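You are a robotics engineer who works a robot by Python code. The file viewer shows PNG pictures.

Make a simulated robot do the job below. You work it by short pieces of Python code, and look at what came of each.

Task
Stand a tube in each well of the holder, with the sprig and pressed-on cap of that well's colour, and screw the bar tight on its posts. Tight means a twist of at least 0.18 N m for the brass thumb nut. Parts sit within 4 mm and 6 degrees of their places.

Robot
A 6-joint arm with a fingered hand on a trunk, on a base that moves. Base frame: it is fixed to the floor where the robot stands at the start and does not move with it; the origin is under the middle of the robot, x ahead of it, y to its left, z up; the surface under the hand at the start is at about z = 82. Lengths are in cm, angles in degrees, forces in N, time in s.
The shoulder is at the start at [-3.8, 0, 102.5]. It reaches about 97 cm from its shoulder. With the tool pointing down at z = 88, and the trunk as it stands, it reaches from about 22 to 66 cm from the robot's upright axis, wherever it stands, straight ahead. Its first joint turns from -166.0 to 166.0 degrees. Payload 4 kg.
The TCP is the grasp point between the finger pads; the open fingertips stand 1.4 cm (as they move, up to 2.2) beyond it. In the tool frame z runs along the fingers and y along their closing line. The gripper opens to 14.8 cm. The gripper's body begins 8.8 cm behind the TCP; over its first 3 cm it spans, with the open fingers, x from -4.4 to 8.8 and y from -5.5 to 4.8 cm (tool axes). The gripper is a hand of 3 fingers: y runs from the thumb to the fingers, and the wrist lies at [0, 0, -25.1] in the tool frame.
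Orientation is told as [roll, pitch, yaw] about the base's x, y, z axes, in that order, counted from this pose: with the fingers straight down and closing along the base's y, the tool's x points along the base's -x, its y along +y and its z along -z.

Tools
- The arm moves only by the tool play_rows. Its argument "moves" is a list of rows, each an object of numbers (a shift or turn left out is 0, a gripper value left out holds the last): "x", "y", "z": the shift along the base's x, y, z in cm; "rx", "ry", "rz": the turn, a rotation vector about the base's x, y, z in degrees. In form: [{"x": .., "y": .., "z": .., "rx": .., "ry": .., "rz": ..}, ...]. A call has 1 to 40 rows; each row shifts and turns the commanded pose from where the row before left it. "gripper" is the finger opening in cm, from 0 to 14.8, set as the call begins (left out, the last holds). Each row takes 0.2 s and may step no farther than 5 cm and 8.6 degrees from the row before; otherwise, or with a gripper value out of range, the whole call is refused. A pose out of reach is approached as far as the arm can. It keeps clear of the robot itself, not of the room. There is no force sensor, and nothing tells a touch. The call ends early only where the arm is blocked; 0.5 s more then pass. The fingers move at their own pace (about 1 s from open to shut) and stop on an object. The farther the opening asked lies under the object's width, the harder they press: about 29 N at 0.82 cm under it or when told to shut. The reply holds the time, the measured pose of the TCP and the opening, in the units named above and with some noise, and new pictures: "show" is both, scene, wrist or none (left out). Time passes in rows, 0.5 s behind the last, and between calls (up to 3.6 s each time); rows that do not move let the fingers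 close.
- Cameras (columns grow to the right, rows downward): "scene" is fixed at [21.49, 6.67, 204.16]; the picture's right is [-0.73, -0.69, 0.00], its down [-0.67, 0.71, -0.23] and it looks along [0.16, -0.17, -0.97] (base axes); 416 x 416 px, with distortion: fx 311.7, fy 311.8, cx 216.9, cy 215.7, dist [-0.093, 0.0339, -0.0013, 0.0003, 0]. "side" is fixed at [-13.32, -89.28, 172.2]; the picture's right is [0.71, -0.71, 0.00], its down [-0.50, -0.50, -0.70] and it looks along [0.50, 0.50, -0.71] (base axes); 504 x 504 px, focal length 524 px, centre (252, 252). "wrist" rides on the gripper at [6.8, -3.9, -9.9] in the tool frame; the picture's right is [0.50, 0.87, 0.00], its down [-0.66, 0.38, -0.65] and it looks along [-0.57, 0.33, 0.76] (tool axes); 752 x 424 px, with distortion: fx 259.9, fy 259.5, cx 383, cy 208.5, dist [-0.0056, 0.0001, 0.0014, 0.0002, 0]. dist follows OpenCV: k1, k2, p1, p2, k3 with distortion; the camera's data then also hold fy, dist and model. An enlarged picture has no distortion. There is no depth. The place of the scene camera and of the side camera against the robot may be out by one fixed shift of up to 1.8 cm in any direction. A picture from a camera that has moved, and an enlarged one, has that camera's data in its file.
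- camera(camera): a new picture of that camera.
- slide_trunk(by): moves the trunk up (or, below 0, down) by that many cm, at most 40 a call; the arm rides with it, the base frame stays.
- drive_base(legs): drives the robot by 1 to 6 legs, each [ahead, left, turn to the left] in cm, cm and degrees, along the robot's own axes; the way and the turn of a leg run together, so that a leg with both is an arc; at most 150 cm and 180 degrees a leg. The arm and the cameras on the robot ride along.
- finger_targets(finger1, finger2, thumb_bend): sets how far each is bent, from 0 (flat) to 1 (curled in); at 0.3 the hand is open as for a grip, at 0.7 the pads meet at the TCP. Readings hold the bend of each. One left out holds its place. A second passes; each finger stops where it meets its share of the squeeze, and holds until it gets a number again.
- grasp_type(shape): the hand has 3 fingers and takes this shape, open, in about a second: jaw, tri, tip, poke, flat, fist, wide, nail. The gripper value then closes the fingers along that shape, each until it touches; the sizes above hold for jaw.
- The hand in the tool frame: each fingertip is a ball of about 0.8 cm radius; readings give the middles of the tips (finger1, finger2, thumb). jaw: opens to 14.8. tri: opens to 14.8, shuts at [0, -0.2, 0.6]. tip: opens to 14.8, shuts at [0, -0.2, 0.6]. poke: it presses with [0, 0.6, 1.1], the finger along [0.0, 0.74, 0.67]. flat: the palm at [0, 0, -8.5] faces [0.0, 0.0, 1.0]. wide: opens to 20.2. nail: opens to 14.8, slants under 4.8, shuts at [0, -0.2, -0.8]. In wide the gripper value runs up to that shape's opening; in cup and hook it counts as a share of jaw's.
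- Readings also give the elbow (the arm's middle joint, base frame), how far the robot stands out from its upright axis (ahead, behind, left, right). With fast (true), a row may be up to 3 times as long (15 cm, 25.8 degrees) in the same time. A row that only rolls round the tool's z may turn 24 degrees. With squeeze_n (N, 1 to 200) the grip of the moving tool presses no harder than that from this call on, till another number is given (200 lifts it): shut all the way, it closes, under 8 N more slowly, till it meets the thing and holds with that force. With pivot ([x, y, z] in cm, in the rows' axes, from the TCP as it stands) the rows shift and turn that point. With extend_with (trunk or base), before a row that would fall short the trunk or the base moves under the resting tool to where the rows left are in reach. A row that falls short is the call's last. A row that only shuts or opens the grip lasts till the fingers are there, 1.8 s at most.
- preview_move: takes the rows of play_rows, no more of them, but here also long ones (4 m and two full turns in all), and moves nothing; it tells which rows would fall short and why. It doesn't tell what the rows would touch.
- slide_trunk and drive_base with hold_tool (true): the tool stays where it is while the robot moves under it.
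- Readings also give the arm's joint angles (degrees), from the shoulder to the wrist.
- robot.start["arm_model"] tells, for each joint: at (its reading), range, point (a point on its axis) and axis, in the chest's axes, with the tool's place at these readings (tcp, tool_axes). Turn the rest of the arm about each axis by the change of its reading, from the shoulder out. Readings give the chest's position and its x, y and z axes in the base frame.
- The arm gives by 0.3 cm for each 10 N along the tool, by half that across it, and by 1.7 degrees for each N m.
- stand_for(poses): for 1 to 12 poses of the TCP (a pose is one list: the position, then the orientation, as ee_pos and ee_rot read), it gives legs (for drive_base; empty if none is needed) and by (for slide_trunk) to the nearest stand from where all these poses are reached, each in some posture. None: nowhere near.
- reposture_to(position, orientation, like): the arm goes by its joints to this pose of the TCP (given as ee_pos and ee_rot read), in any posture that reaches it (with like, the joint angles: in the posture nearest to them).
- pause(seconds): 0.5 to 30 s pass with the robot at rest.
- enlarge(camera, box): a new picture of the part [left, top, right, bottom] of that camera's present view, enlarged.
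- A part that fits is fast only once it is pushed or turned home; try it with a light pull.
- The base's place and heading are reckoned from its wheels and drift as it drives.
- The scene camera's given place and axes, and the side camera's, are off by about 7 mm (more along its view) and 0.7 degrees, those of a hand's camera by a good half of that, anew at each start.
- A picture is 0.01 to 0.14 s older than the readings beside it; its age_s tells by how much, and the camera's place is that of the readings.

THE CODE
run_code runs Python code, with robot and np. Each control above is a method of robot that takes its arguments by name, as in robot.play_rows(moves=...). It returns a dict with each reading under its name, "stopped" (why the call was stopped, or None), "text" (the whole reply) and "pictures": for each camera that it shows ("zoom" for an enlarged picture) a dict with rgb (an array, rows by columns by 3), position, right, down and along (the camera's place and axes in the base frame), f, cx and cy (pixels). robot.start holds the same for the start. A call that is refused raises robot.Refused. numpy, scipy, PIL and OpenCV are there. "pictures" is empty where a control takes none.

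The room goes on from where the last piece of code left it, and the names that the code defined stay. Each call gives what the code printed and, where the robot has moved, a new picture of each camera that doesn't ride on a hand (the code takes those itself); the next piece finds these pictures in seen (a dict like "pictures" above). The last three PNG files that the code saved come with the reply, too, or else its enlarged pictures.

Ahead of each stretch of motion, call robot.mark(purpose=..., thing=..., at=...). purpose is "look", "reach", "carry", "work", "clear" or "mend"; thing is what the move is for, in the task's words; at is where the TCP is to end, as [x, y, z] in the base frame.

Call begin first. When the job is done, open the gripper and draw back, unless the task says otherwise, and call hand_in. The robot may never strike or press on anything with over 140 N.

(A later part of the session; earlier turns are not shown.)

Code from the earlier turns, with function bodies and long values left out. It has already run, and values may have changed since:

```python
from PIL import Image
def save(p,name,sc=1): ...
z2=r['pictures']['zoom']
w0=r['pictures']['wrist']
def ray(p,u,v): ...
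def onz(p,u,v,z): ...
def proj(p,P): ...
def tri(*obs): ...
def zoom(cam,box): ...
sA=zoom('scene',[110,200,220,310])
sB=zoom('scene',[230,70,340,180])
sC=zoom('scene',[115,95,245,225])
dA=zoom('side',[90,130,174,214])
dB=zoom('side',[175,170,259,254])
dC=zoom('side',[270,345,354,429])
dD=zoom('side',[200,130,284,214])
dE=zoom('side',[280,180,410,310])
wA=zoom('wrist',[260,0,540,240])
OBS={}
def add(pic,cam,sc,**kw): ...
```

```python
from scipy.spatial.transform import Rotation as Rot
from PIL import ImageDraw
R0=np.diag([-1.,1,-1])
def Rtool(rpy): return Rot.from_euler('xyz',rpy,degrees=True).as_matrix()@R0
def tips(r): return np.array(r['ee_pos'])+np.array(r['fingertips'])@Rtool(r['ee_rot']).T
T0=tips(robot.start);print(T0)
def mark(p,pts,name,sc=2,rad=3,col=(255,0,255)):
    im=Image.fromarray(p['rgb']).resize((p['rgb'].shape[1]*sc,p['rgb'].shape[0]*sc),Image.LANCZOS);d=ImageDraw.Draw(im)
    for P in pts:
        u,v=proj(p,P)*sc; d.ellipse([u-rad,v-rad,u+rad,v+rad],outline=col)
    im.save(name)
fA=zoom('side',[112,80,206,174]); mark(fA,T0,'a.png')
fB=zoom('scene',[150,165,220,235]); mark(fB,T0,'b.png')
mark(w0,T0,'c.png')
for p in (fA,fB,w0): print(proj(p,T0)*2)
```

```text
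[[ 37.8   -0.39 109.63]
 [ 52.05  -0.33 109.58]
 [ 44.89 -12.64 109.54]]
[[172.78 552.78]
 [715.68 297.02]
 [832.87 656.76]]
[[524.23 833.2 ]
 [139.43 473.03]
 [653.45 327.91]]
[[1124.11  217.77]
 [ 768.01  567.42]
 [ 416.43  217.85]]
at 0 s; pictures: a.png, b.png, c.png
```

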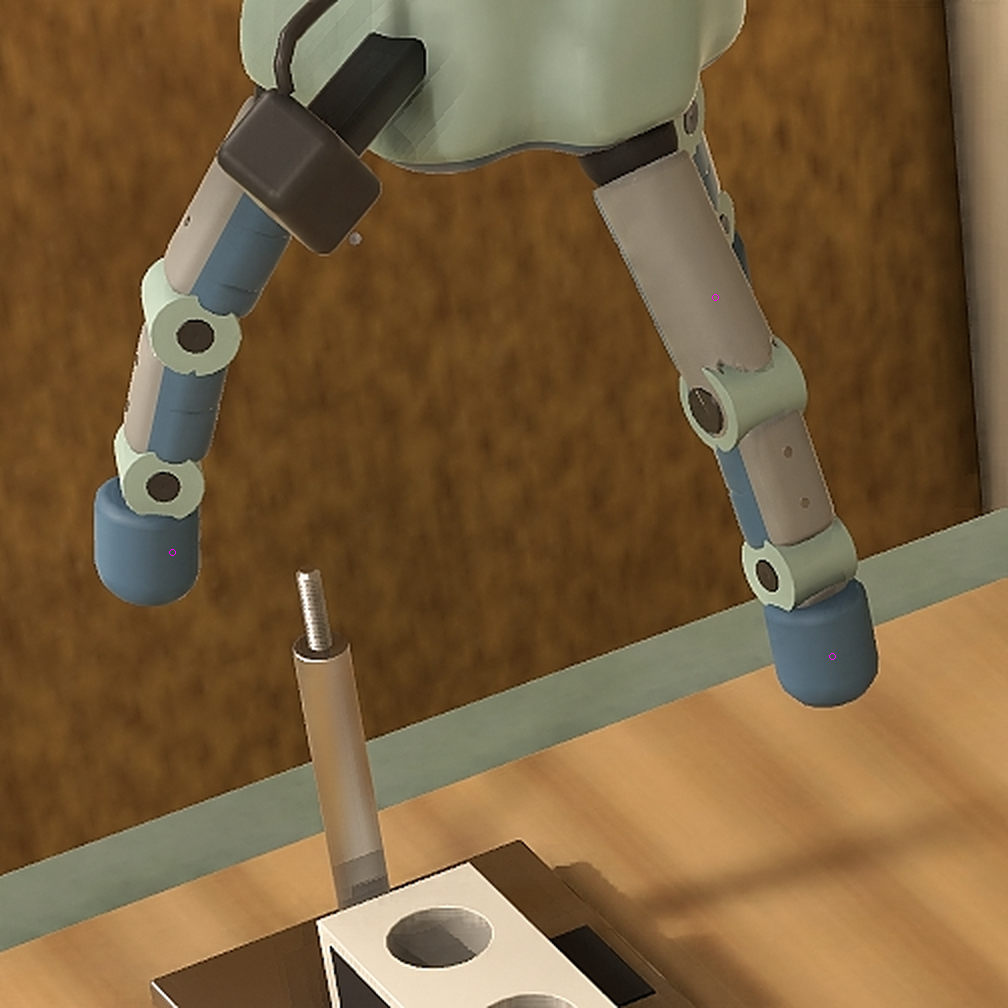

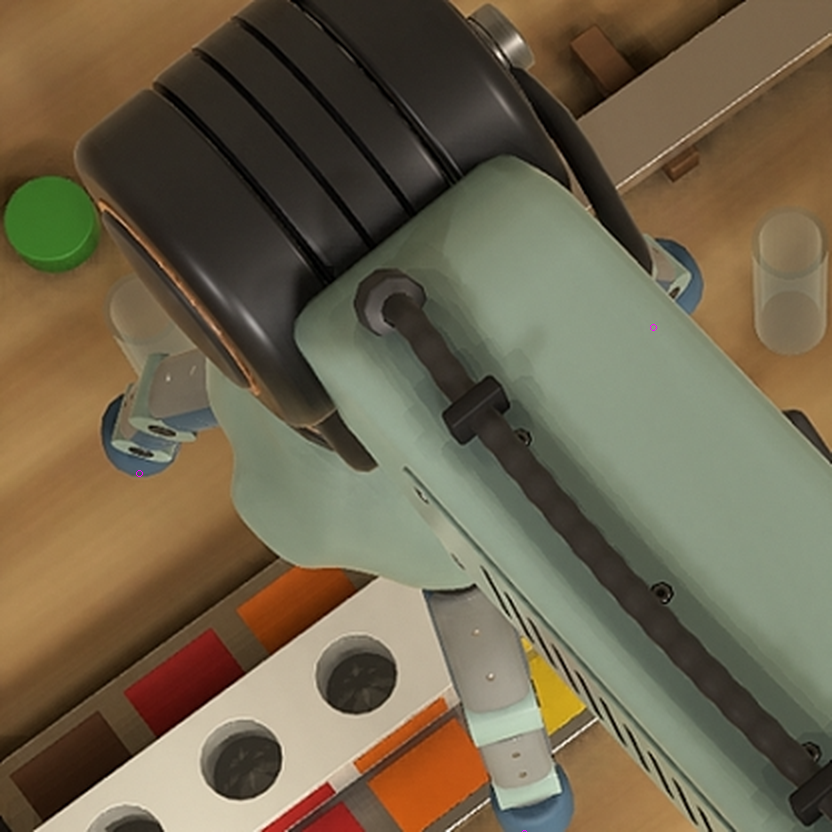

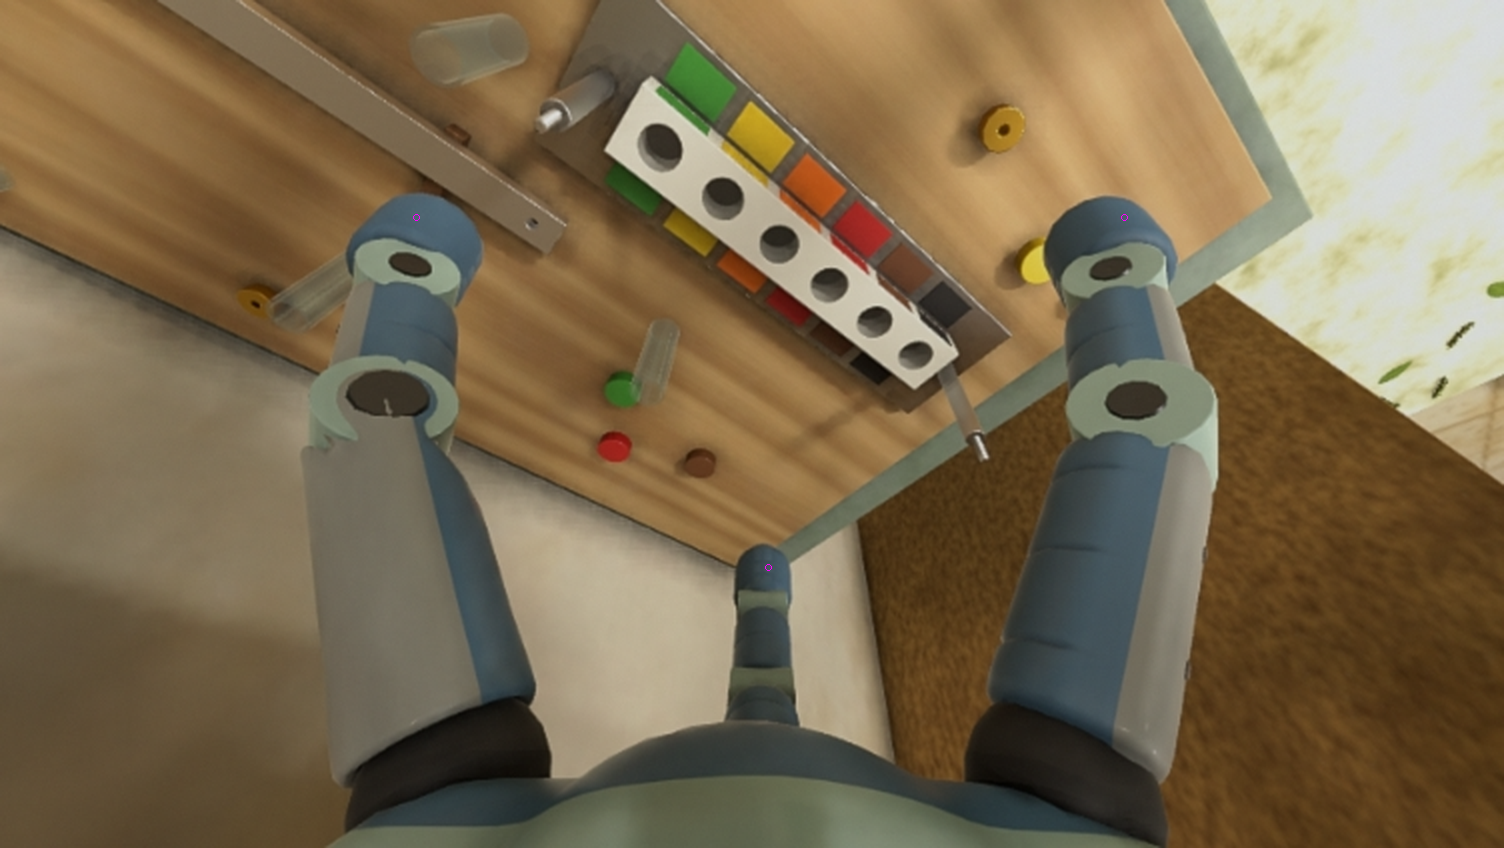

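```python
from scipy.optimize import least_squares
KNOWN=[(fA,'side',T0[0],147/2,553/2,0.15),(fA,'side',T0[2],826/2,654/2,0.15),(fB,'scene',T0[1],141/2,433/2,0.15),(fB,'scene',T0[2],662/2,280/2,0.15),(fB,'scene',T0[0],533/2,797/2,0.15)]
add(w0,'wrist',2,nB=(256,301))
add(fB,'scene',2,t1t=(791,242),t1b=(790,321))
CAL={'scene':np.zeros(6),'side':np.zeros(6),'wrist':np.zeros(6)}
def corr(p,cam,c=None):
    c=CAL[cam] if c is None else c
    M=np.array([p['right'],p['down'],p['along']],float).T
    U,_,Vt=np.linalg.svd(M);M=U@Vt
    q=dict(p); q['position']=np.array(p['position'])+M@c[:3]
    M2=M@Rot.from_rotvec(np.radians(c[3:6])).as_matrix()
    q['right'],q['down'],q['along']=M2.T
    return q
def rres(p,P,u,v):
    o,d=ray(p,u,v); q=P-o; e=q-d*(q@d)
    return np.array([e@p['right'],e@p['down']])
names=list(OBS)
def init(k):
    o=OBS[k]
    return tri(*[(a,c,d) for a,b,c,d in o])[0] if len(o)>1 else onz(o[0][0],o[0][2],o[0][3],91)
x0=np.concatenate([np.zeros(18)]+[init(k) for k in names])
def unpack(x): return {c:x[6*i:6*i+6] for i,c in enumerate(['scene','side','wrist'])},{k:x[18+3*i:21+3*i] for i,k in enumerate(names)}
def fun(x):
    C,P=unpack(x);r=[];cache={}
    def cp(a,b):
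        if id(a) not in cache: cache[id(a)]=corr(a,b,C[b])
        return cache[id(a)]
    for k,o in OBS.items():
        for a,b,u,v in o: r+=list(rres(cp(a,b),P[k],u,v)/(0.12 if k[0]=='t' else 0.05))
    for a,b,Q,u,v,s in KNOWN: r+=list(rres(cp(a,b),Q,u,v)/s)
    for c in('scene','side'): r+=list(C[c]/np.array([1.2,1.2,1.5,.6,.6,.6]))
    r+=list(C['wrist']/np.array([.25,.25,.3,.3,.3,.3]))
    for g in (['cY','cO','cG','cR','cB','cK'],['wK','wB','wR','wO','wY','wG','k1','k2','k3'],['nA','nB'],['h1','h2','e1','e2'],['pLt','pRt'],['pLs','pRs'],['b1','b2'],[f't{i}t' for i in range(1,7)],[f't{i}b' for i in range(1,7)]):
        z=np.array([P[k][2] for k in g]); r+=list((z-z.mean())/0.03)
    for a,b in [(f't{i}t',f't{i}b') for i in range(1,7)]+[('pLt','pLs'),('pRt','pRs')]: r+=list((P[a]-P[b])[:2]/0.03)
    return np.array(r)
s=least_squares(fun,x0,loss='soft_l1');C,P=unpack(s.x);print(s.cost,len(s.fun));print(C)
for k in names: print(k,P[k],[np.round(np.linalg.norm(rres(corr(a,b,C[b]),P[k],u,v)),2) for a,b,u,v in OBS[k]])
for a,b,Q,u,v,_ in KNOWN: print(rres(corr(a,b,C[b]),Q,u,v))
```

```text
38.83861349272268 271
{'scene': array([-0.58,  0.31,  1.82, -0.42,  0.1 ,  0.34]), 'side': array([-0.15,  0.56,  2.7 ,  0.52, -0.06,  0.14]), 'wrist': array([ 0.28, -0.48, -0.71,  0.  , -0.03, -0.43])}
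wK [50.83 12.18 87.39] [np.float64(0.04), np.float64(0.03), np.float64(0.02)]
wB [50.08  7.73 87.39] [np.float64(0.02), np.float64(0.02), np.float64(0.0)]
wR [49.34  3.25 87.39] [np.float64(0.05), np.float64(0.06), np.float64(0.01)]
wO [48.64 -1.22 87.39] [np.float64(0.02), np.float64(0.01), np.float64(0.03)]
pLt [51.47 16.5  95.59] [np.float64(0.13), np.float64(0.04), np.float64(0.02)]
cY [41.2  16.53 84.69] [np.float64(0.02), np.float64(0.02)]
cO [40.78 22.68 84.68] [np.float64(0.0), np.float64(0.0)]
nA [36.45  7.46 84.93] [np.float64(0.03), np.float64(0.03), np.float64(0.04)]
b1 [46.6  19.24 84.59] [np.float64(0.03), np.float64(0.02), np.float64(0.04)]
b2 [57.15 17.42 84.6 ] [np.float64(0.06), np.float64(0.06)]
k2 [53.34 14.22 87.4 ] [np.float64(0.02), np.float64(0.04), np.float64(0.04)]
k1 [49.05 14.91 87.4 ] [np.float64(0.28), np.float64(0.05), np.float64(0.08)]
pLs [51.48 16.51 93.54] [np.float64(0.03), np.float64(0.07)]
wY [47.87 -5.68 87.4 ] [np.float64(0.02), np.float64(0.02)]
wG [ 47.12 -10.13  87.4 ] [np.float64(0.01), np.float64(0.01)]
pRt [ 46.44 -14.48  95.6 ] [np.float64(0.04), np.float64(0.04)]
pRs [ 46.44 -14.49  93.53] [np.float64(0.04), np.float64(0.02)]
h1 [ 56.3  -15.77  85.59] [np.float64(0.02), np.float64(0.03)]
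e1 [ 55.31 -13.82  85.58] [np.float64(0.08), np.float64(0.07)]
e2 [ 57.88 -14.28  85.58] [np.float64(0.04), np.float64(0.05)]
k3 [ 44.68 -12.16  87.39] [np.float64(0.01), np.float64(0.01)]
cG [67.76 -5.53 84.68] [np.float64(0.0), np.float64(0.04), np.float64(0.03)]
t1t [ 47.32 -20.12  91.83] [np.float64(0.05), np.float64(0.17), np.float64(0.22), np.float64(0.02)]
t1b [ 47.31 -20.11  83.69] [np.float64(0.04), np.float64(0.04), np.float64(0.02), np.float64(0.06)]
cR [74.86 -3.8  84.69] [np.float64(0.01), np.float64(0.05), np.float64(0.06)]
cB [72.8   4.32 84.68] [np.float64(0.13), np.float64(0.05), np.float64(0.04)]
t2t [60.82 -4.57 91.83] [np.float64(0.04), np.float64(0.08)]
t2b [60.81 -4.57 83.69] [np.float64(0.11), np.float64(0.18)]
nB [ 73.32 -32.72  84.93] [np.float64(0.02), np.float64(0.01), np.float64(0.03)]
t3t [ 66.3  -26.32  91.83] [np.float64(0.08), np.float64(0.05)]
t3b [ 66.31 -26.32  83.69] [np.float64(0.11), np.float64(0.05)]
t4b [ 71.75 -48.77  83.69] [np.float64(0.02), np.float64(0.03)]
t4t [ 71.75 -48.77  91.83] [np.float64(0.04)]
h2 [ 50.97 -46.81  85.6 ] [np.float64(0.04), np.float64(0.04)]
t5t [ 27.43 -56.12  91.83] [np.float64(0.06), np.float64(0.04)]
t5b [ 27.43 -56.12  83.7 ] [np.float64(0.07), np.float64(0.04)]
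t6t [ 31.27 -66.02  91.83] [np.float64(0.06), np.float64(0.05)]
t6b [ 31.27 -66.02  83.7 ] [np.float64(0.05), np.float64(0.03)]
cK [ 43.9  -82.16  84.68] [np.float64(0.02), np.float64(0.02)]
[ 0.12 -0.06]
[ 0.04 -0.01]
[0.01 0.07]
[0.06 0.12]
[0.09 0.08]
at 0 s; pictures: none, as the robot has not moved
```

```python
CAL.update(C); P0=dict(P)
def plane(p,cam,a,b):
    q=corr(p,cam);o,d1=ray(q,*a);_,d2=ray(q,*b);n=np.cross(d1,d2);n/=np.linalg.norm(n);return n,n@o
def line2(pl1,pl2,ys):
    out=[]
    for y in ys:
        A=np.array([pl1[0],pl2[0],[0,1,0]]);out.append(np.linalg.solve(A,[pl1[1],pl2[1],y]))
    return np.array(out)
sh=zoom('side',[250,0,504,254])
# lower front edge of shelf
print('lower',line2(plane(sC,'scene',(0,508/2),(745/2,0)),plane(sh,'side',(0,187/1.5),(755/1.5,670/1.5)),[-60,-30,0,20]))
print('upper',line2(plane(sC,'scene',(0,484/2),(706/2,0)),plane(sh,'side',(0,163/1.5),(755/1.5,635/1.5)),[-60,-30,0,20]))
S0=robot.start['pictures']
for uv in [(162,322),(75,201),(383,150),(292,56)]: print(onz(corr(S0['scene'],'scene'),*uv,83.4))
for uv in [(46,188),(237,117),(250,504)]: print(onz(corr(S0['side'],'side'),*uv,83.4))
save(zoom('scene',[0,0,416,416]),'a.png',2.5)
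save(zoom('side',[0,0,504,504]),'b.png',2)
tA=zoom('side',[330,295,430,395]); save(tA,'c.png',2)
```

```text
lower [[ 52.48 -60.   121.93]
 [ 57.42 -30.   122.3 ]
 [ 62.36   0.   122.67]
 [ 65.65  20.   122.92]]
upper [[ 53.05 -60.   123.15]
 [ 57.75 -30.   123.71]
 [ 62.46   0.   124.28]
 [ 65.59  20.   124.66]]
[28.07 30.04 83.4 ]
[86.64 21.45 83.4 ]
[  8.49 -81.88  83.4 ]
[ 66.44 -91.31  83.4 ]
[27.97 29.94 83.4 ]
[89.22 19.75 83.4 ]
[  9.14 -66.03  83.4 ]
at 0 s; pictures: a.png, b.png, c.png
```

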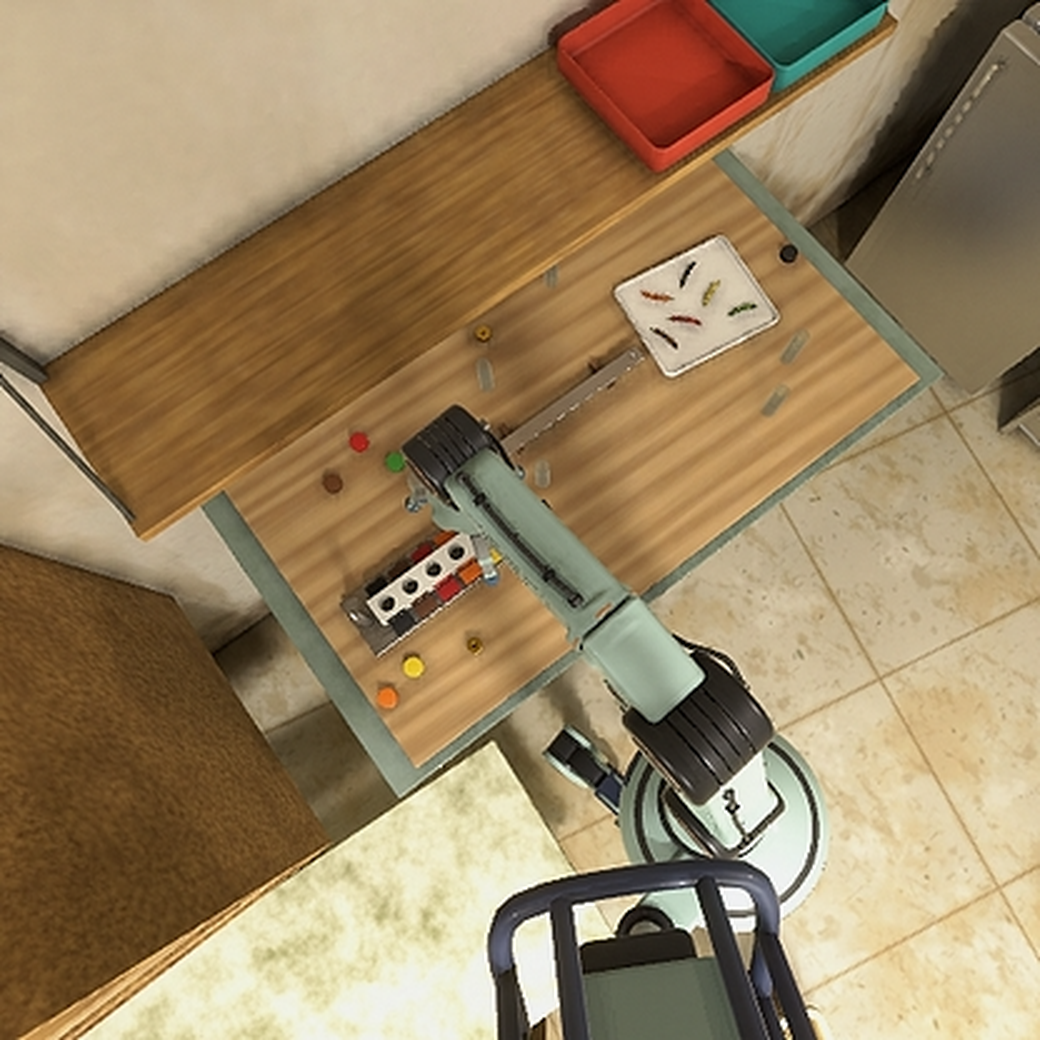

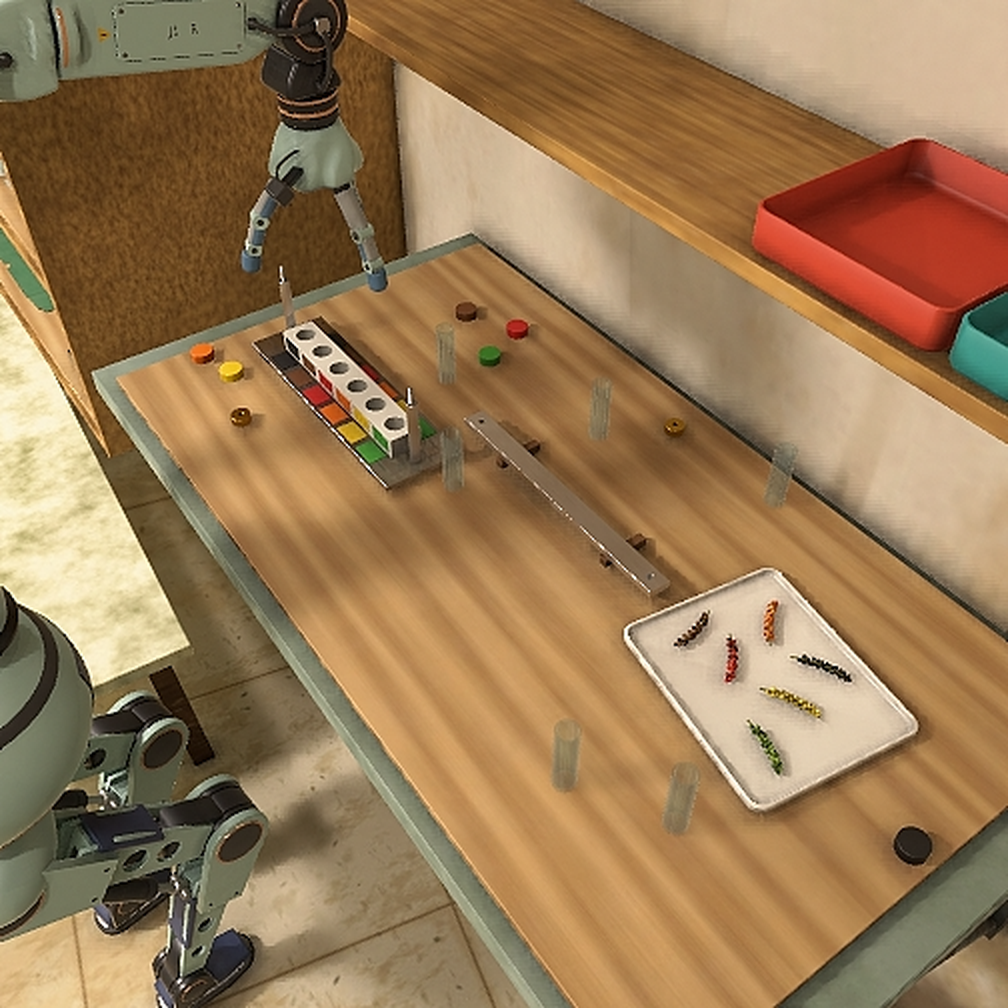

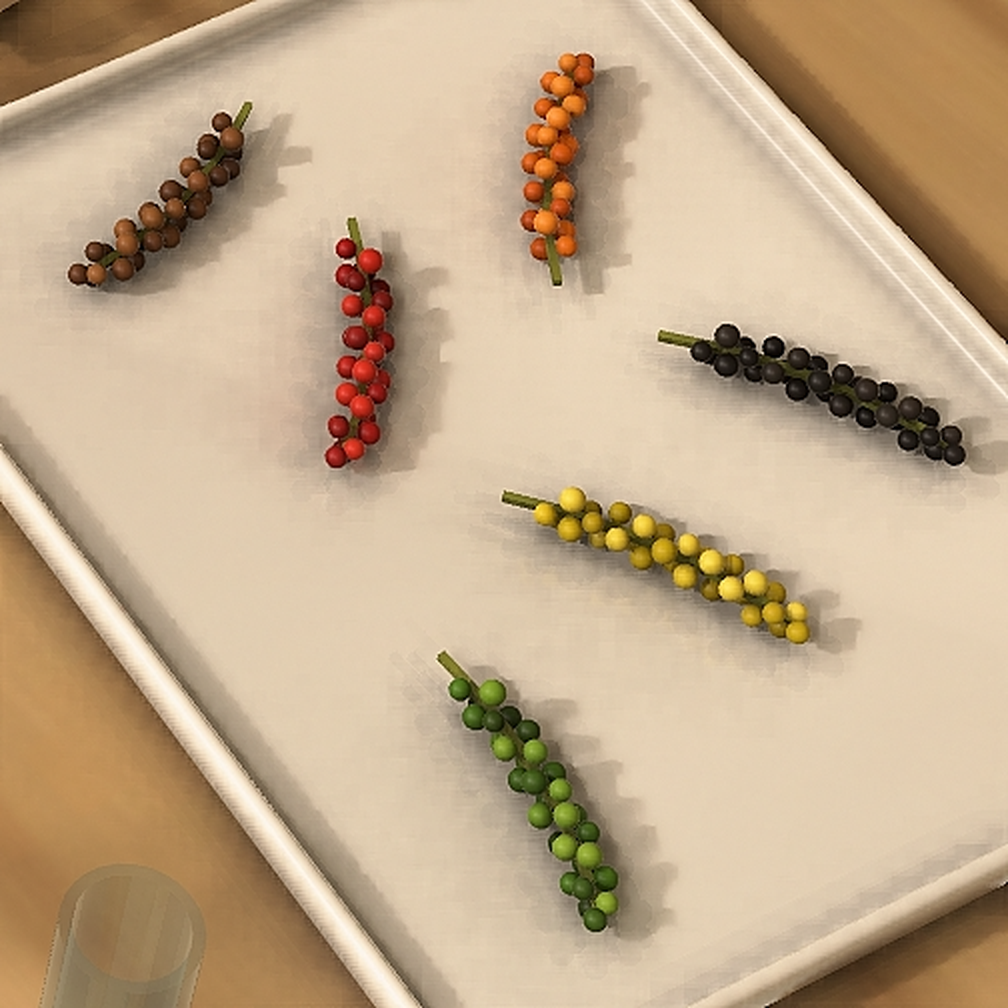

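```python
AM=robot.start['arm_model']; JI=[0,1,3,4,5,6]
AT=np.array(AM['at']);RG=np.array(AM['range']);PT=np.array(AM['point']);AX=np.array(AM['axis'])
print(AM['tool_axes'])
def chest(r): return np.array(r['chest position'],float),np.array(r['chest axes'],float).T
def fk(q,ch):
    R=np.eye(3);t=np.zeros(3);pts=[];axs=[]
    for i in range(7):
        if i==2: pts.append(R@PT[i]+t);axs.append(np.zeros(3));continue
        a=AX[i]/np.linalg.norm(AX[i]); Ri=Rot.from_rotvec(a*np.radians(q[i]-AT[i])).as_matrix()
        pts.append(R@PT[i]+t);axs.append(R@a)
        t=R@(PT[i]-Ri@PT[i])+t;R=R@Ri
    p=R@np.array(AM['tcp'])+t; Rt=R@np.array(AM['tool_axes']).T
    c,M=ch
    return c+M@p, M@Rt, np.array(pts)@M.T+c, np.array(axs)@M.T
ch0=chest(robot.start)
print(ch0)
print(fk(robot.start['joint angles'],ch0))
print(fk(robot.start['joint angles'],(ch0[0],ch0[1].T))[:3])
```

```text
[[-0.9822, 0.0, -0.1877], [-0.0001, 1.0, 0.0], [0.1877, 0.0, -0.9822]]
(array([ -6.72,   0.11, 103.08]), array([[ 0.98,  0.  ,  0.19],
       [ 0.  ,  1.  ,  0.  ],
       [-0.19,  0.  ,  0.98]]))
(array([ 45.01,  -4.3 , 110.17]), array([[-1., -0.,  0.],
       [-0.,  1., -0.],
       [-0., -0., -1.]]), array([[ -6.91,   0.11,  86.06],
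       [ -3.77,   0.11, 102.52],
       [ -0.58,  -0.01, 113.29],
       [ 10.47,  -0.67, 137.34],
       [ 21.96,  -1.82, 139.21],
       [ 44.99,  -4.28, 135.24],
       [ 44.99,  -4.29, 128.23]]), array([[-0.19,  0.  , -0.98],
       [ 0.1 ,  0.99, -0.02],
       [ 0.  ,  0.  ,  0.  ],
       [ 0.1 ,  0.99, -0.02],
       [ 0.98, -0.1 , -0.17],
       [ 0.11,  0.99, -0.  ],
       [ 0.  , -0.  , -1.  ]]))
(array([ 38.76,  -4.3 , 128.73]), array([[-0.93, -0.  ,  0.37],
       [-0.  ,  1.  , -0.  ],
       [-0.37, -0.  , -0.93]]), array([[ -0.63,   0.11,  87.19],
       [ -3.77,   0.11, 103.64],
       [ -4.78,  -0.01, 114.83],
       [ -3.35,  -0.67, 141.26],
       [  6.63,  -1.82, 147.24],
       [ 29.51,  -4.28, 152.02],
       [ 32.09,  -4.29, 145.51]]))
at 0 s; pictures: none, as the robot has not moved
```

```python
def sf(poses):
    r=robot.stand_for(poses=[list(map(float,p)) for p in poses]); return r['text']
for k in ['cK','cR','cB','cO','nB','t4t','wK','pLt']:
    p=P0[k].copy(); p[2]={'c':84.3,'n':84.3,'t':90.5,'w':92,'p':96}[k[0]]
    print(k,sf([[*p,0,0,0]]))
print(sf([[*P0[k][:2],90,0,0,0] for k in ['cK','cR','cB','cO','nB','t4t','wK','pLt']]))
print(sf([[*P0[k][:2],90,0,0,0] for k in ['cR','cB','cO','nB','t4t','wK','pLt','t6t']]))
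print(robot.preview_move(moves=[{'x':25,'z':-25}])['text'])
print(robot.preview_move(moves=[{'x':0,'z':-10,'ry':-90}])['text'])
```

```text
cK legs: [[7.5, -45.0, 0.0]]
by: 0.0
cR legs: [[22.5, -7.5, 0.0]]
by: -10.0
cB legs: [[22.5, -7.5, 0.0]]
by: -10.0
cO legs: []
by: 0.0
nB legs: [[22.5, -22.5, 0.0]]
by: -10.0
t4t legs: [[22.5, -22.5, 0.0]]
by: -10.0
wK legs: []
by: 0.0
pLt legs: []
by: 10.0
legs: [[22.5, -22.5, 0.0]]
by: -10.0
legs: None
by: None
would fall short: row 1 (row 1: the arm is stretched; short by 3.0 cm and 0.0 degrees; the last pose is in reach with the trunk moved by 10.0 cm; with extend_with the robot looks for a place from which the rows are in reach)
fingertips at the last pose, as now bent (base frame): [[62.9, -0.3, 84.5], [77.1, -0.3, 84.5], [70.0, -12.6, 84.5]]
would fall short: row 1 (row 1: joint 6 at its end (1 is at the shoulder); short by 4.6 cm and 41.0 degrees; no clear posture reaches the last pose from here; it does with the base -7.1 cm ahead and 7.1 to the left; it does with the tool turned by [0.0, 0.0, -30.0] degrees about the base axes; with extend_with the robot looks for a place from which the rows are in reach)
fingertips at the last pose, as now bent (base frame): [[45.6, -0.3, 93.0], [45.6, -0.3, 107.2], [45.6, -12.6, 100.1]]
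at 0 s; pictures: scene, side
```

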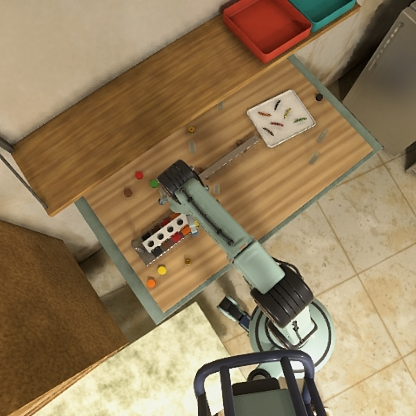

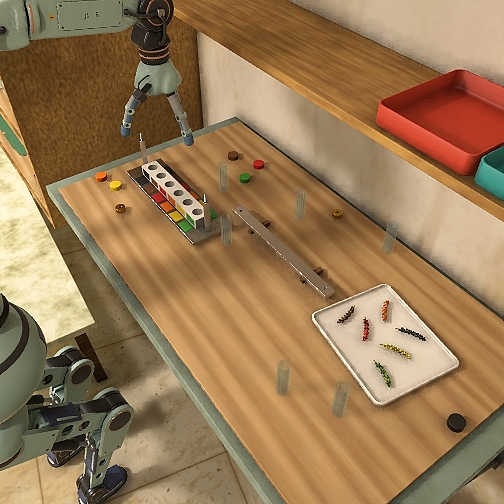

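```python
bS=zoom('side',[0,270,170,440]); save(bS,'a.png',2)
bC=zoom('scene',[210,260,350,400]); save(bC,'b.png',2)
hS=zoom('side',[60,0,210,150]); 
q0=robot.start['joint angles'];p_,R_,pts_,ax_=fk(q0,ch0)
mark(corr(hS,'side'),list(pts_[3:])+[p_]+[p_+[0,0,k] for k in (5,10,15)],'c.png')
print(proj(corr(bS,'side'),pts_[0])*2,proj(corr(bC,'scene'),pts_[0])*2)
```

```text
[-224.02  280.17] [455.47 391.58]
at 0 s; pictures: a.png, b.png, c.png
```

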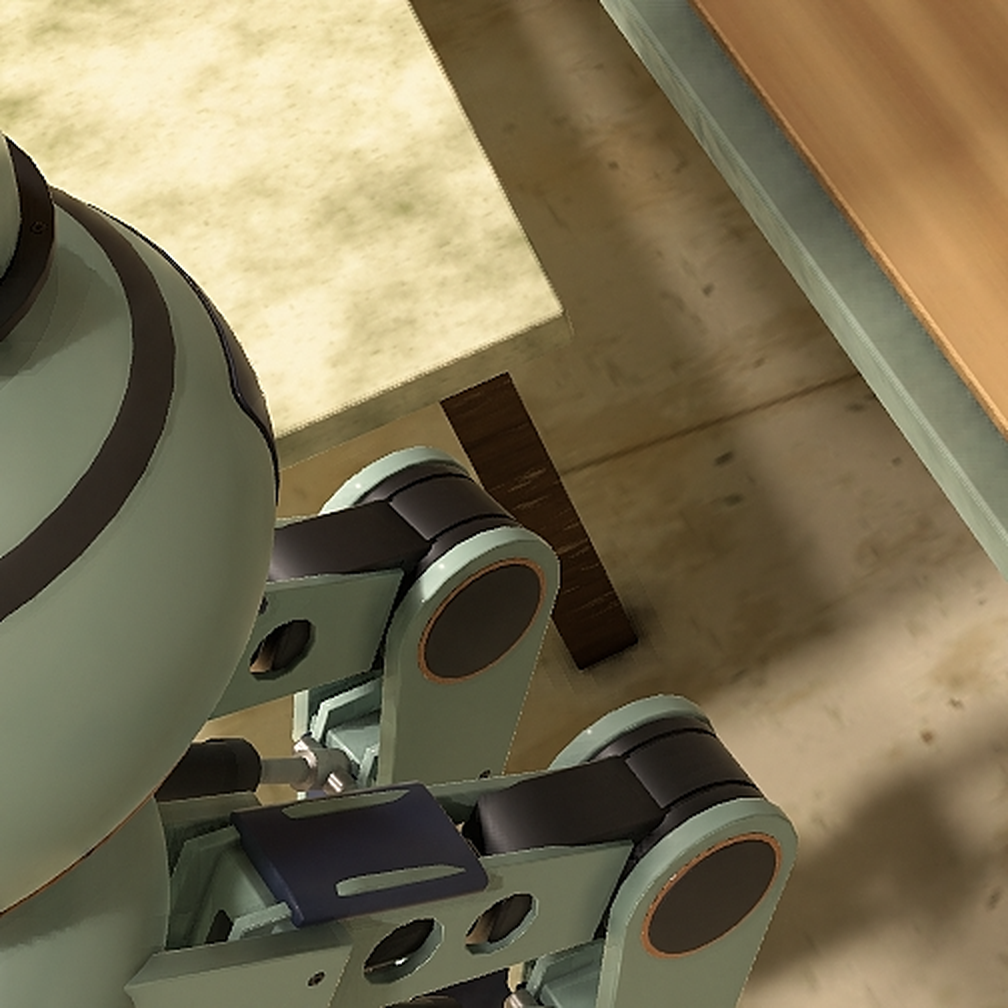

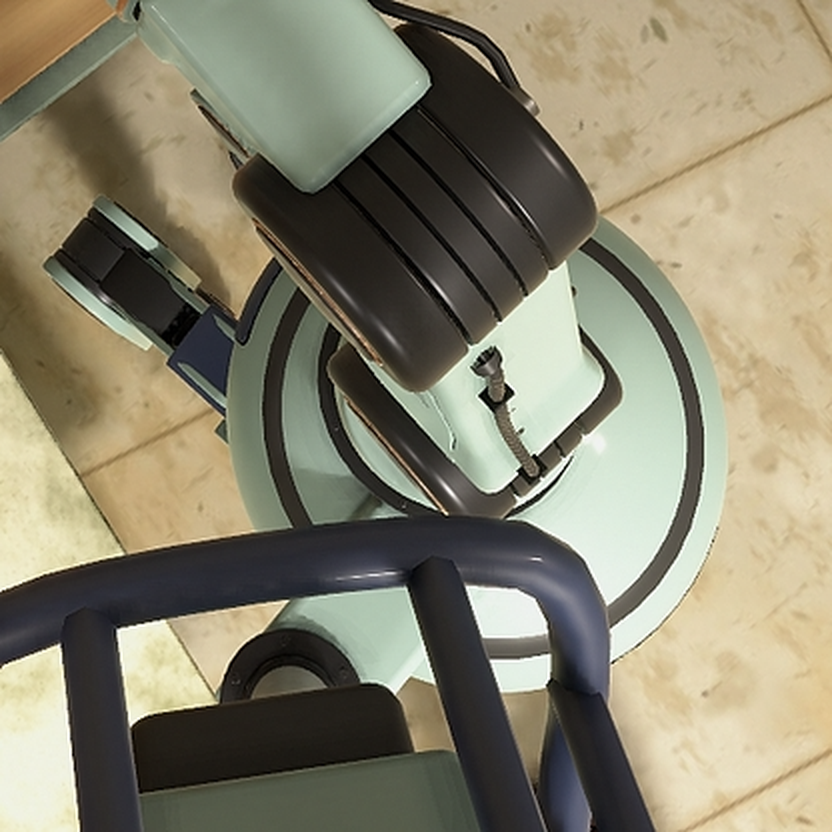

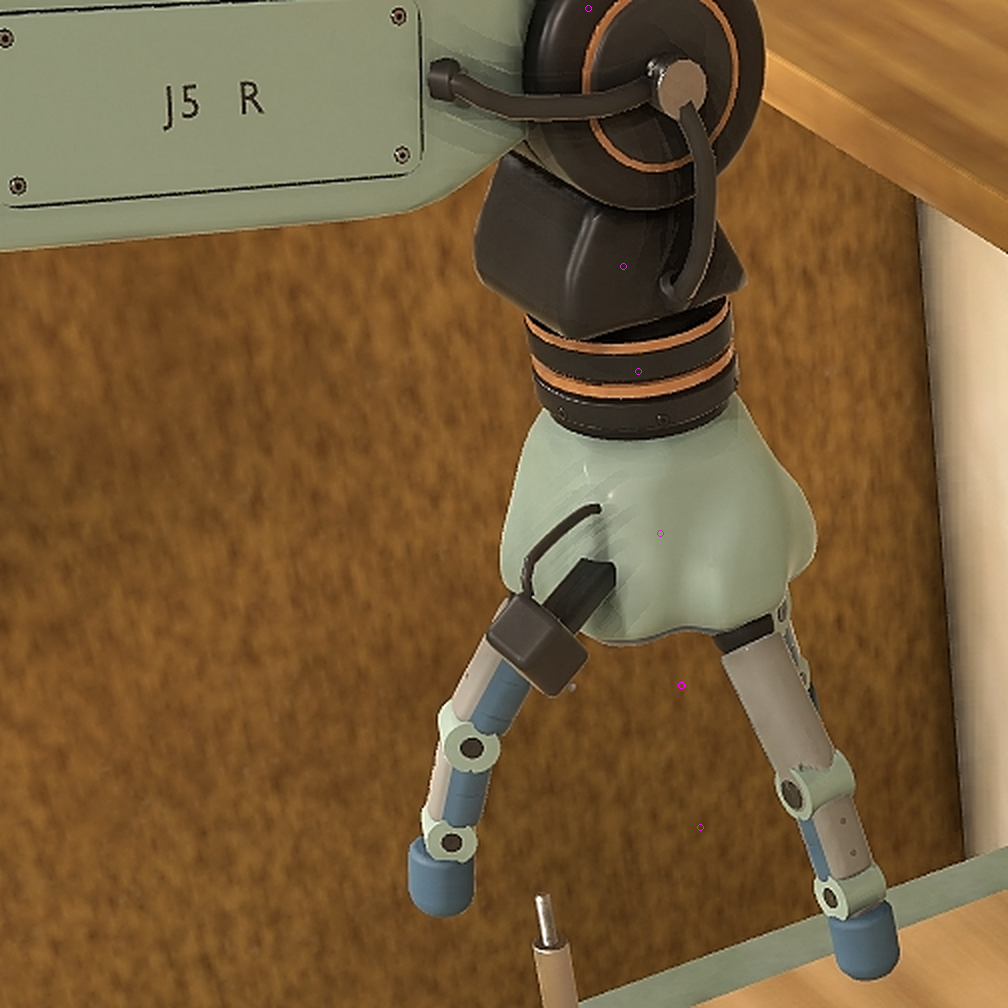

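```python
from scipy.spatial.transform import Slerp
from scipy.ndimage import gaussian_filter1d
class St: pass
G=St(); G.p=np.array(robot.start['ee_pos'],float); G.R=Rtool([0,0,0]); G.r=robot.start; G.log=[]
def RZ(a): return Rot.from_euler('z',a,degrees=True).as_matrix()
def down(yaw): return RZ(yaw)@R0
def rpy(R): return Rot.from_matrix(R@R0).as_euler('xyz',degrees=True)
def path(wps,v=4.0,w=7.5,rnd=1.5,acc=1.3,p0=None,R0_=None,vend=None):
    """wps: list of (pos,R or None[,speed]); smooth rows with eased ends"""
    ps=[G.p if p0 is None else np.array(p0,float)];Rs=[G.R if R0_ is None else R0_];vs=[]
    for a in wps:
        ps.append(np.array(a[0],float));Rs.append(Rs[-1] if a[1] is None else a[1]);vs.append(a[2] if len(a)>2 else v)
    Pd=[ps[0]];Q=[Rot.from_matrix(Rs[0]).as_quat()];V=[vs[0]];ds=0.05
    for i in range(len(vs)):
        rv=Rot.from_matrix(Rs[i+1]@Rs[i].T).as_rotvec();L=max(np.linalg.norm(ps[i+1]-ps[i]),np.degrees(np.linalg.norm(rv))*v/w,1e-3)
        n=max(1,int(np.ceil(L/ds)));t=np.arange(1,n+1)/n
        Pd+=list(ps[i]+t[:,None]*(ps[i+1]-ps[i]));Q+=list((Rot.from_rotvec(t[:,None]*rv)*Rot.from_matrix(Rs[i])).as_quat());V+=[vs[i]]*n
    Pd=np.array(Pd);Q=np.array(Q);V=np.array(V,float)
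    for i in range(1,len(Q)):
        if Q[i]@Q[i-1]<0: Q[i]*=-1
    if rnd>0 and len(wps)>1:
        def sm(X):
            m=min(len(X)-1,int(4*rnd/ds));Y=np.vstack([2*X[0]-X[m:0:-1],X,2*X[-1]-X[-2:-m-2:-1]])
            return gaussian_filter1d(Y,rnd/ds,axis=0,mode='nearest',radius=m)[m:m+len(X)]
        Pd=sm(Pd);Q=sm(Q)
    RR=Rot.from_quat(Q)
    dl=np.maximum(np.linalg.norm(np.diff(Pd,axis=0),axis=1),np.degrees((RR[1:]*RR[:-1].inv()).magnitude())*v/w)+1e-9
    V[0]=0.25*min(acc,V[0]);V[-1]=0.25*min(acc,V[-1]) if vend is None else vend
    for i in range(1,len(V)): V[i]=min(V[i],np.sqrt(V[i-1]**2+2*acc*dl[i-1]))
    for i in range(len(V)-2,-1,-1): V[i]=min(V[i],np.sqrt(V[i+1]**2+2*acc*dl[i]))
    T=np.r_[0,np.cumsum(dl/((V[1:]+V[:-1])/2))];n=max(1,int(np.ceil(T[-1]-0.02)));tt=np.arange(1,n+1)/n*T[-1]
    tt[-1]=T[-1]
    Pn=np.array([np.interp(tt,T,Pd[:,k]) for k in range(3)]).T;Rn=Slerp(T,RR)(tt).as_matrix()
    return list(zip(Pn,Rn))
def rows_of(tr,p=None,R=None):
    p=G.p if p is None else p;R=G.R if R is None else R;rows=[]
    for a,B in tr:
        d=a-p;rv=np.degrees(Rot.from_matrix(B@R.T).as_rotvec())
        rows.append(dict(zip(['x','y','z','rx','ry','rz'],[round(float(x),4) for x in [*d,*rv]])));p,R=a,B
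    return rows
def rep(r):
    e=np.array(r['ee_pos'])-G.p;er=np.degrees(Rot.from_matrix(Rtool(r['ee_rot'])@G.R.T).as_rotvec())
    print('t',r['time_s'],'pos',r['ee_pos'],'err',e,er,'w',r['gripper_width'],'q',r['joint angles'],'STOP' if r['stopped'] else '',r['stopped'] or '')
def play(tr,grip=None,hold=0,**kw):
    tr=list(tr)
    tr+= [tr[-1] if tr else (G.p,G.R)]*hold
    while tr:
        part,tr=tr[:40],tr[40:];rows=rows_of(part)
        if grip is not None:
            for x in rows: x['gripper']=float(grip)
        r=robot.play_rows(moves=rows,**kw);G.r=r;G.p,G.R=part[-1]
        rep(r);G.log.append((G.p,G.R,{k:v for k,v in r.items() if k!='pictures'}))
        if r['stopped']:
            print(r['text']);G.p=np.array(r['ee_pos'],float);G.R=Rtool(r['ee_rot']);raise RuntimeError('stopped')
    return r
def go(*wps,grip=None,hold=0,sq=None,**kw):
    return play(path(wps,**kw),grip=grip,hold=hold,**({'squeeze_n':sq} if sq else {}))
def fing(w,sq=None,n=1): return play([],grip=w,hold=n,**({'squeeze_n':sq} if sq else {}))
def mk(purpose,thing,at): robot.mark(purpose=purpose,thing=thing,at=[round(float(x),1) for x in at])
YR=np.degrees(np.arctan2(*(P0['pLt']-P0['pRt'])[1::-1]))-90;print(YR)
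t1=P0['t1t']
tr=path([((46.5,-15,104),down(YR*0.7)),((t1[0],t1[1],99),down(YR))],rnd=2)
print(rows_of(tr))
print(robot.preview_move(moves=rows_of(tr))['text'])
```

```text
-9.228509618432597
[{'x': 0.1123, 'y': -0.744, 'z': -0.4359, 'rx': 0.0, 'ry': 0.0, 'rz': -0.4564}, {'x': 0.2586, 'y': -1.7124, 'z': -1.0034, 'rx': 0.0, 'ry': 0.0, 'rz': -1.0505}, {'x': 0.4048, 'y': -2.6812, 'z': -1.5711, 'rx': 0.0, 'ry': 0.0, 'rz': -1.6448}, {'x': 0.4811, 'y': -3.1822, 'z': -1.8902, 'rx': 0.0, 'ry': 0.0, 'rz': -1.9475}, {'x': 0.4623, 'y': -3.0047, 'z': -2.1586, 'rx': 0.0, 'ry': 0.0, 'rz': -1.7697}, {'x': 0.3612, 'y': -2.2799, 'z': -2.1187, 'rx': 0.0, 'ry': 0.0, 'rz': -1.254}, {'x': 0.227, 'y': -1.4238, 'z': -1.3882, 'rx': 0.0, 'ry': 0.0, 'rz': -0.7711}, {'x': 0.0985, 'y': -0.618, 'z': -0.6038, 'rx': 0.0, 'ry': 0.0, 'rz': -0.3344}]
every row is in reach
fingertips at the last pose, as now bent (base frame): [[41.0, -14.9, 98.4], [55.0, -17.1, 98.4], [46.1, -28.1, 98.4]]
at 0 s; pictures: scene, side
```

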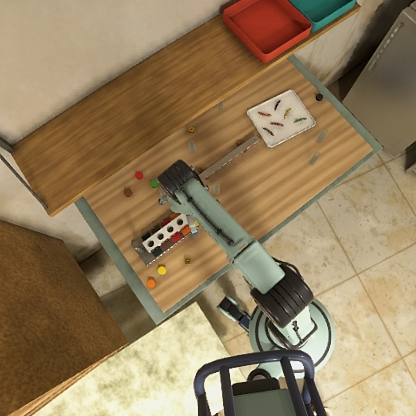

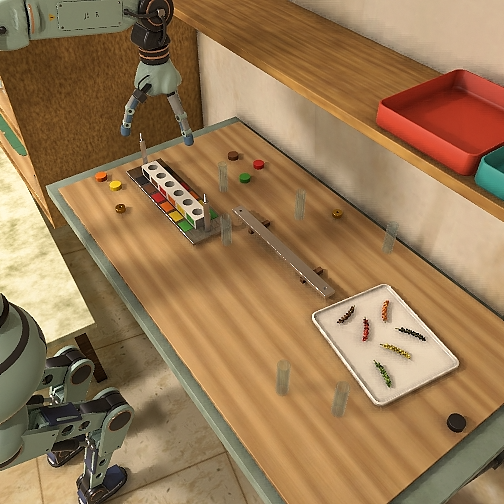

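```python
rs=[robot.camera(camera='wrist') for i in range(6)]
print(rs[0].keys()); print([r.get('ee_pos') for r in rs],[r.get('ee_rot') for r in rs]); print([r['pictures']['wrist']['position'] for r in rs]);print([r['pictures']['wrist']['along'] for r in rs])
wA2=zoom('wrist',[260,20,400,99]); wA3=zoom('wrist',[400,120,540,199]); wA4=zoom('wrist',[400,160,540,239]); wA5=zoom('wrist',[340,70,480,149])
mk('reach','tube',(t1[0],t1[1],90))
play(tr,grip=5.0)
w1=robot.camera(camera='wrist')['pictures']['wrist']; save(w1,'a.png',2); print(G.r['fingertips'],G.r['chest position'],G.r['robot x, y, heading'])
```

```text
dict_keys(['stopped', 'text', 'taken', 'pictures'])
[None, None, None, None, None, None] [None, None, None, None, None, None]
[array([ 38.12,  -8.43, 120.03]), array([ 38.12,  -8.43, 120.03]), array([ 38.12,  -8.43, 120.03]), array([ 38.12,  -8.43, 120.03]), array([ 38.12,  -8.43, 120.03]), array([ 38.12,  -8.43, 120.03])]
[array([ 0.57,  0.33, -0.76]), array([ 0.57,  0.33, -0.76]), array([ 0.57,  0.33, -0.76]), array([ 0.57,  0.33, -0.76]), array([ 0.57,  0.33, -0.76]), array([ 0.57,  0.33, -0.76])]
Traceback (most recent call last):
  File "code13", line 6, in <module>
    play(tr,grip=5.0)
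    ~~~~^^^^^^^^^^^^^
  File "code12", line 52, in play
    r=robot.play_rows(moves=rows,**kw);G.r=r;G.p,G.R=part[-1]
Refused: a row must be an object with the names that the interface gives
at 0 s; pictures: 048_zoom.png, 049_zoom.png, 050_zoom.png
```

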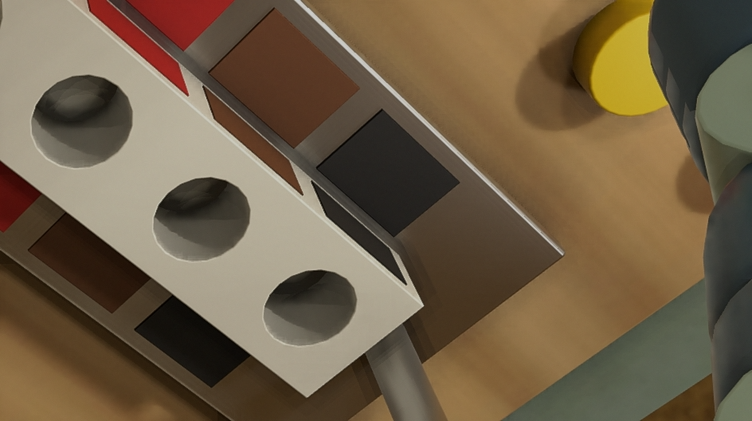

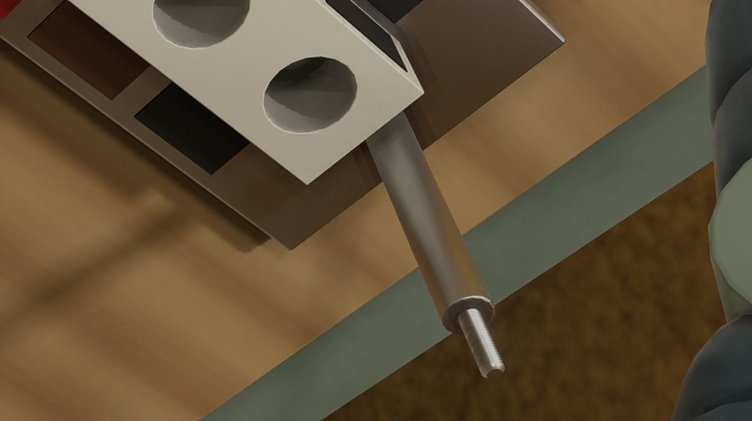

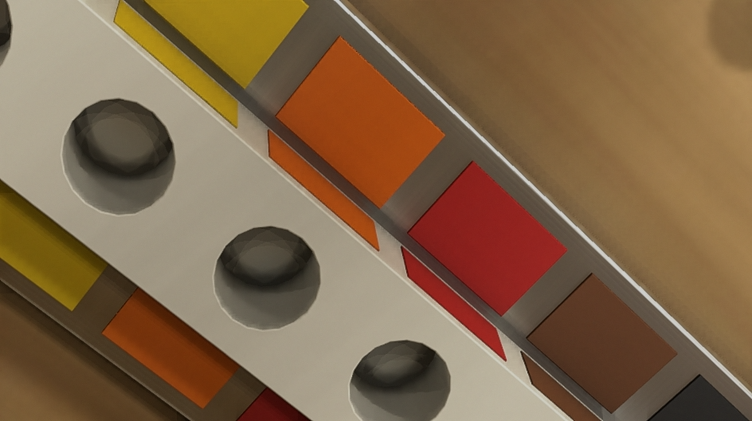

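```python
def play(tr,grip=None,hold=0,**kw):
    tr=list(tr)
    tr+= [tr[-1] if tr else (G.p,G.R)]*hold
    if grip is not None: kw['gripper']=float(grip)
    while tr:
        part,tr=tr[:40],tr[40:];rows=rows_of(part)
        r=robot.play_rows(moves=rows,**kw);G.r=r;G.p,G.R=part[-1]
        rep(r);G.log.append((G.p,G.R,{k:v for k,v in r.items() if k!='pictures'}))
        if r['stopped']:
            print(r['text']);G.p=np.array(r['ee_pos'],float);G.R=Rtool(r['ee_rot']);raise RuntimeError('stopped')
    return r
mk('reach','tube',(t1[0],t1[1],90))
play(tr,grip=5.0)
w1=robot.camera(camera='wrist')['pictures']['wrist']; save(w1,'a.png',2); print(G.r['text'])
```

```text
t 2.1 pos [47.23, -20.27, 98.99] err [-0.09 -0.15 -0.01] [-0.1   0.02  0.23] w 4.42 q [23.6, 18.9, 0.0, 83.0, 4.6, 68.1, -105.9]  
time_s: 2.1
ee_pos: [47.23, -20.27, 98.99]
ee_rot: [-0.1, 0.0, -9.0]
gripper_width: 4.42
shape: jaw
bend: [0.65, 0.64, 0.57]
fingertips: [[1.78, 1.09, 0.25], [-1.81, 0.93, 0.16], [0.05, -2.74, 0.42]]
joint angles: [23.6, 18.9, 0.0, 83.0, 4.6, 68.1, -105.9]
elbow: [16.82, -6.47, 133.3]
joints allow a turn about the tool's z of: [270.0, -60.0]
trunk travel left (down, up): [-17.5, 14.2]
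robot x, y, heading: [-0.22, -0.21, 0.0]
stands out: [53.8, 31.3, 35.8, 27.3]
chest position: [-6.71, 0.1, 103.08]
chest axes: [[0.9823, 0.0, -0.1875], [0.0, 1.0, 0.0001], [0.1875, -0.0001, 0.9823]]
at 2 s; pictures: scene, side, a.png
```

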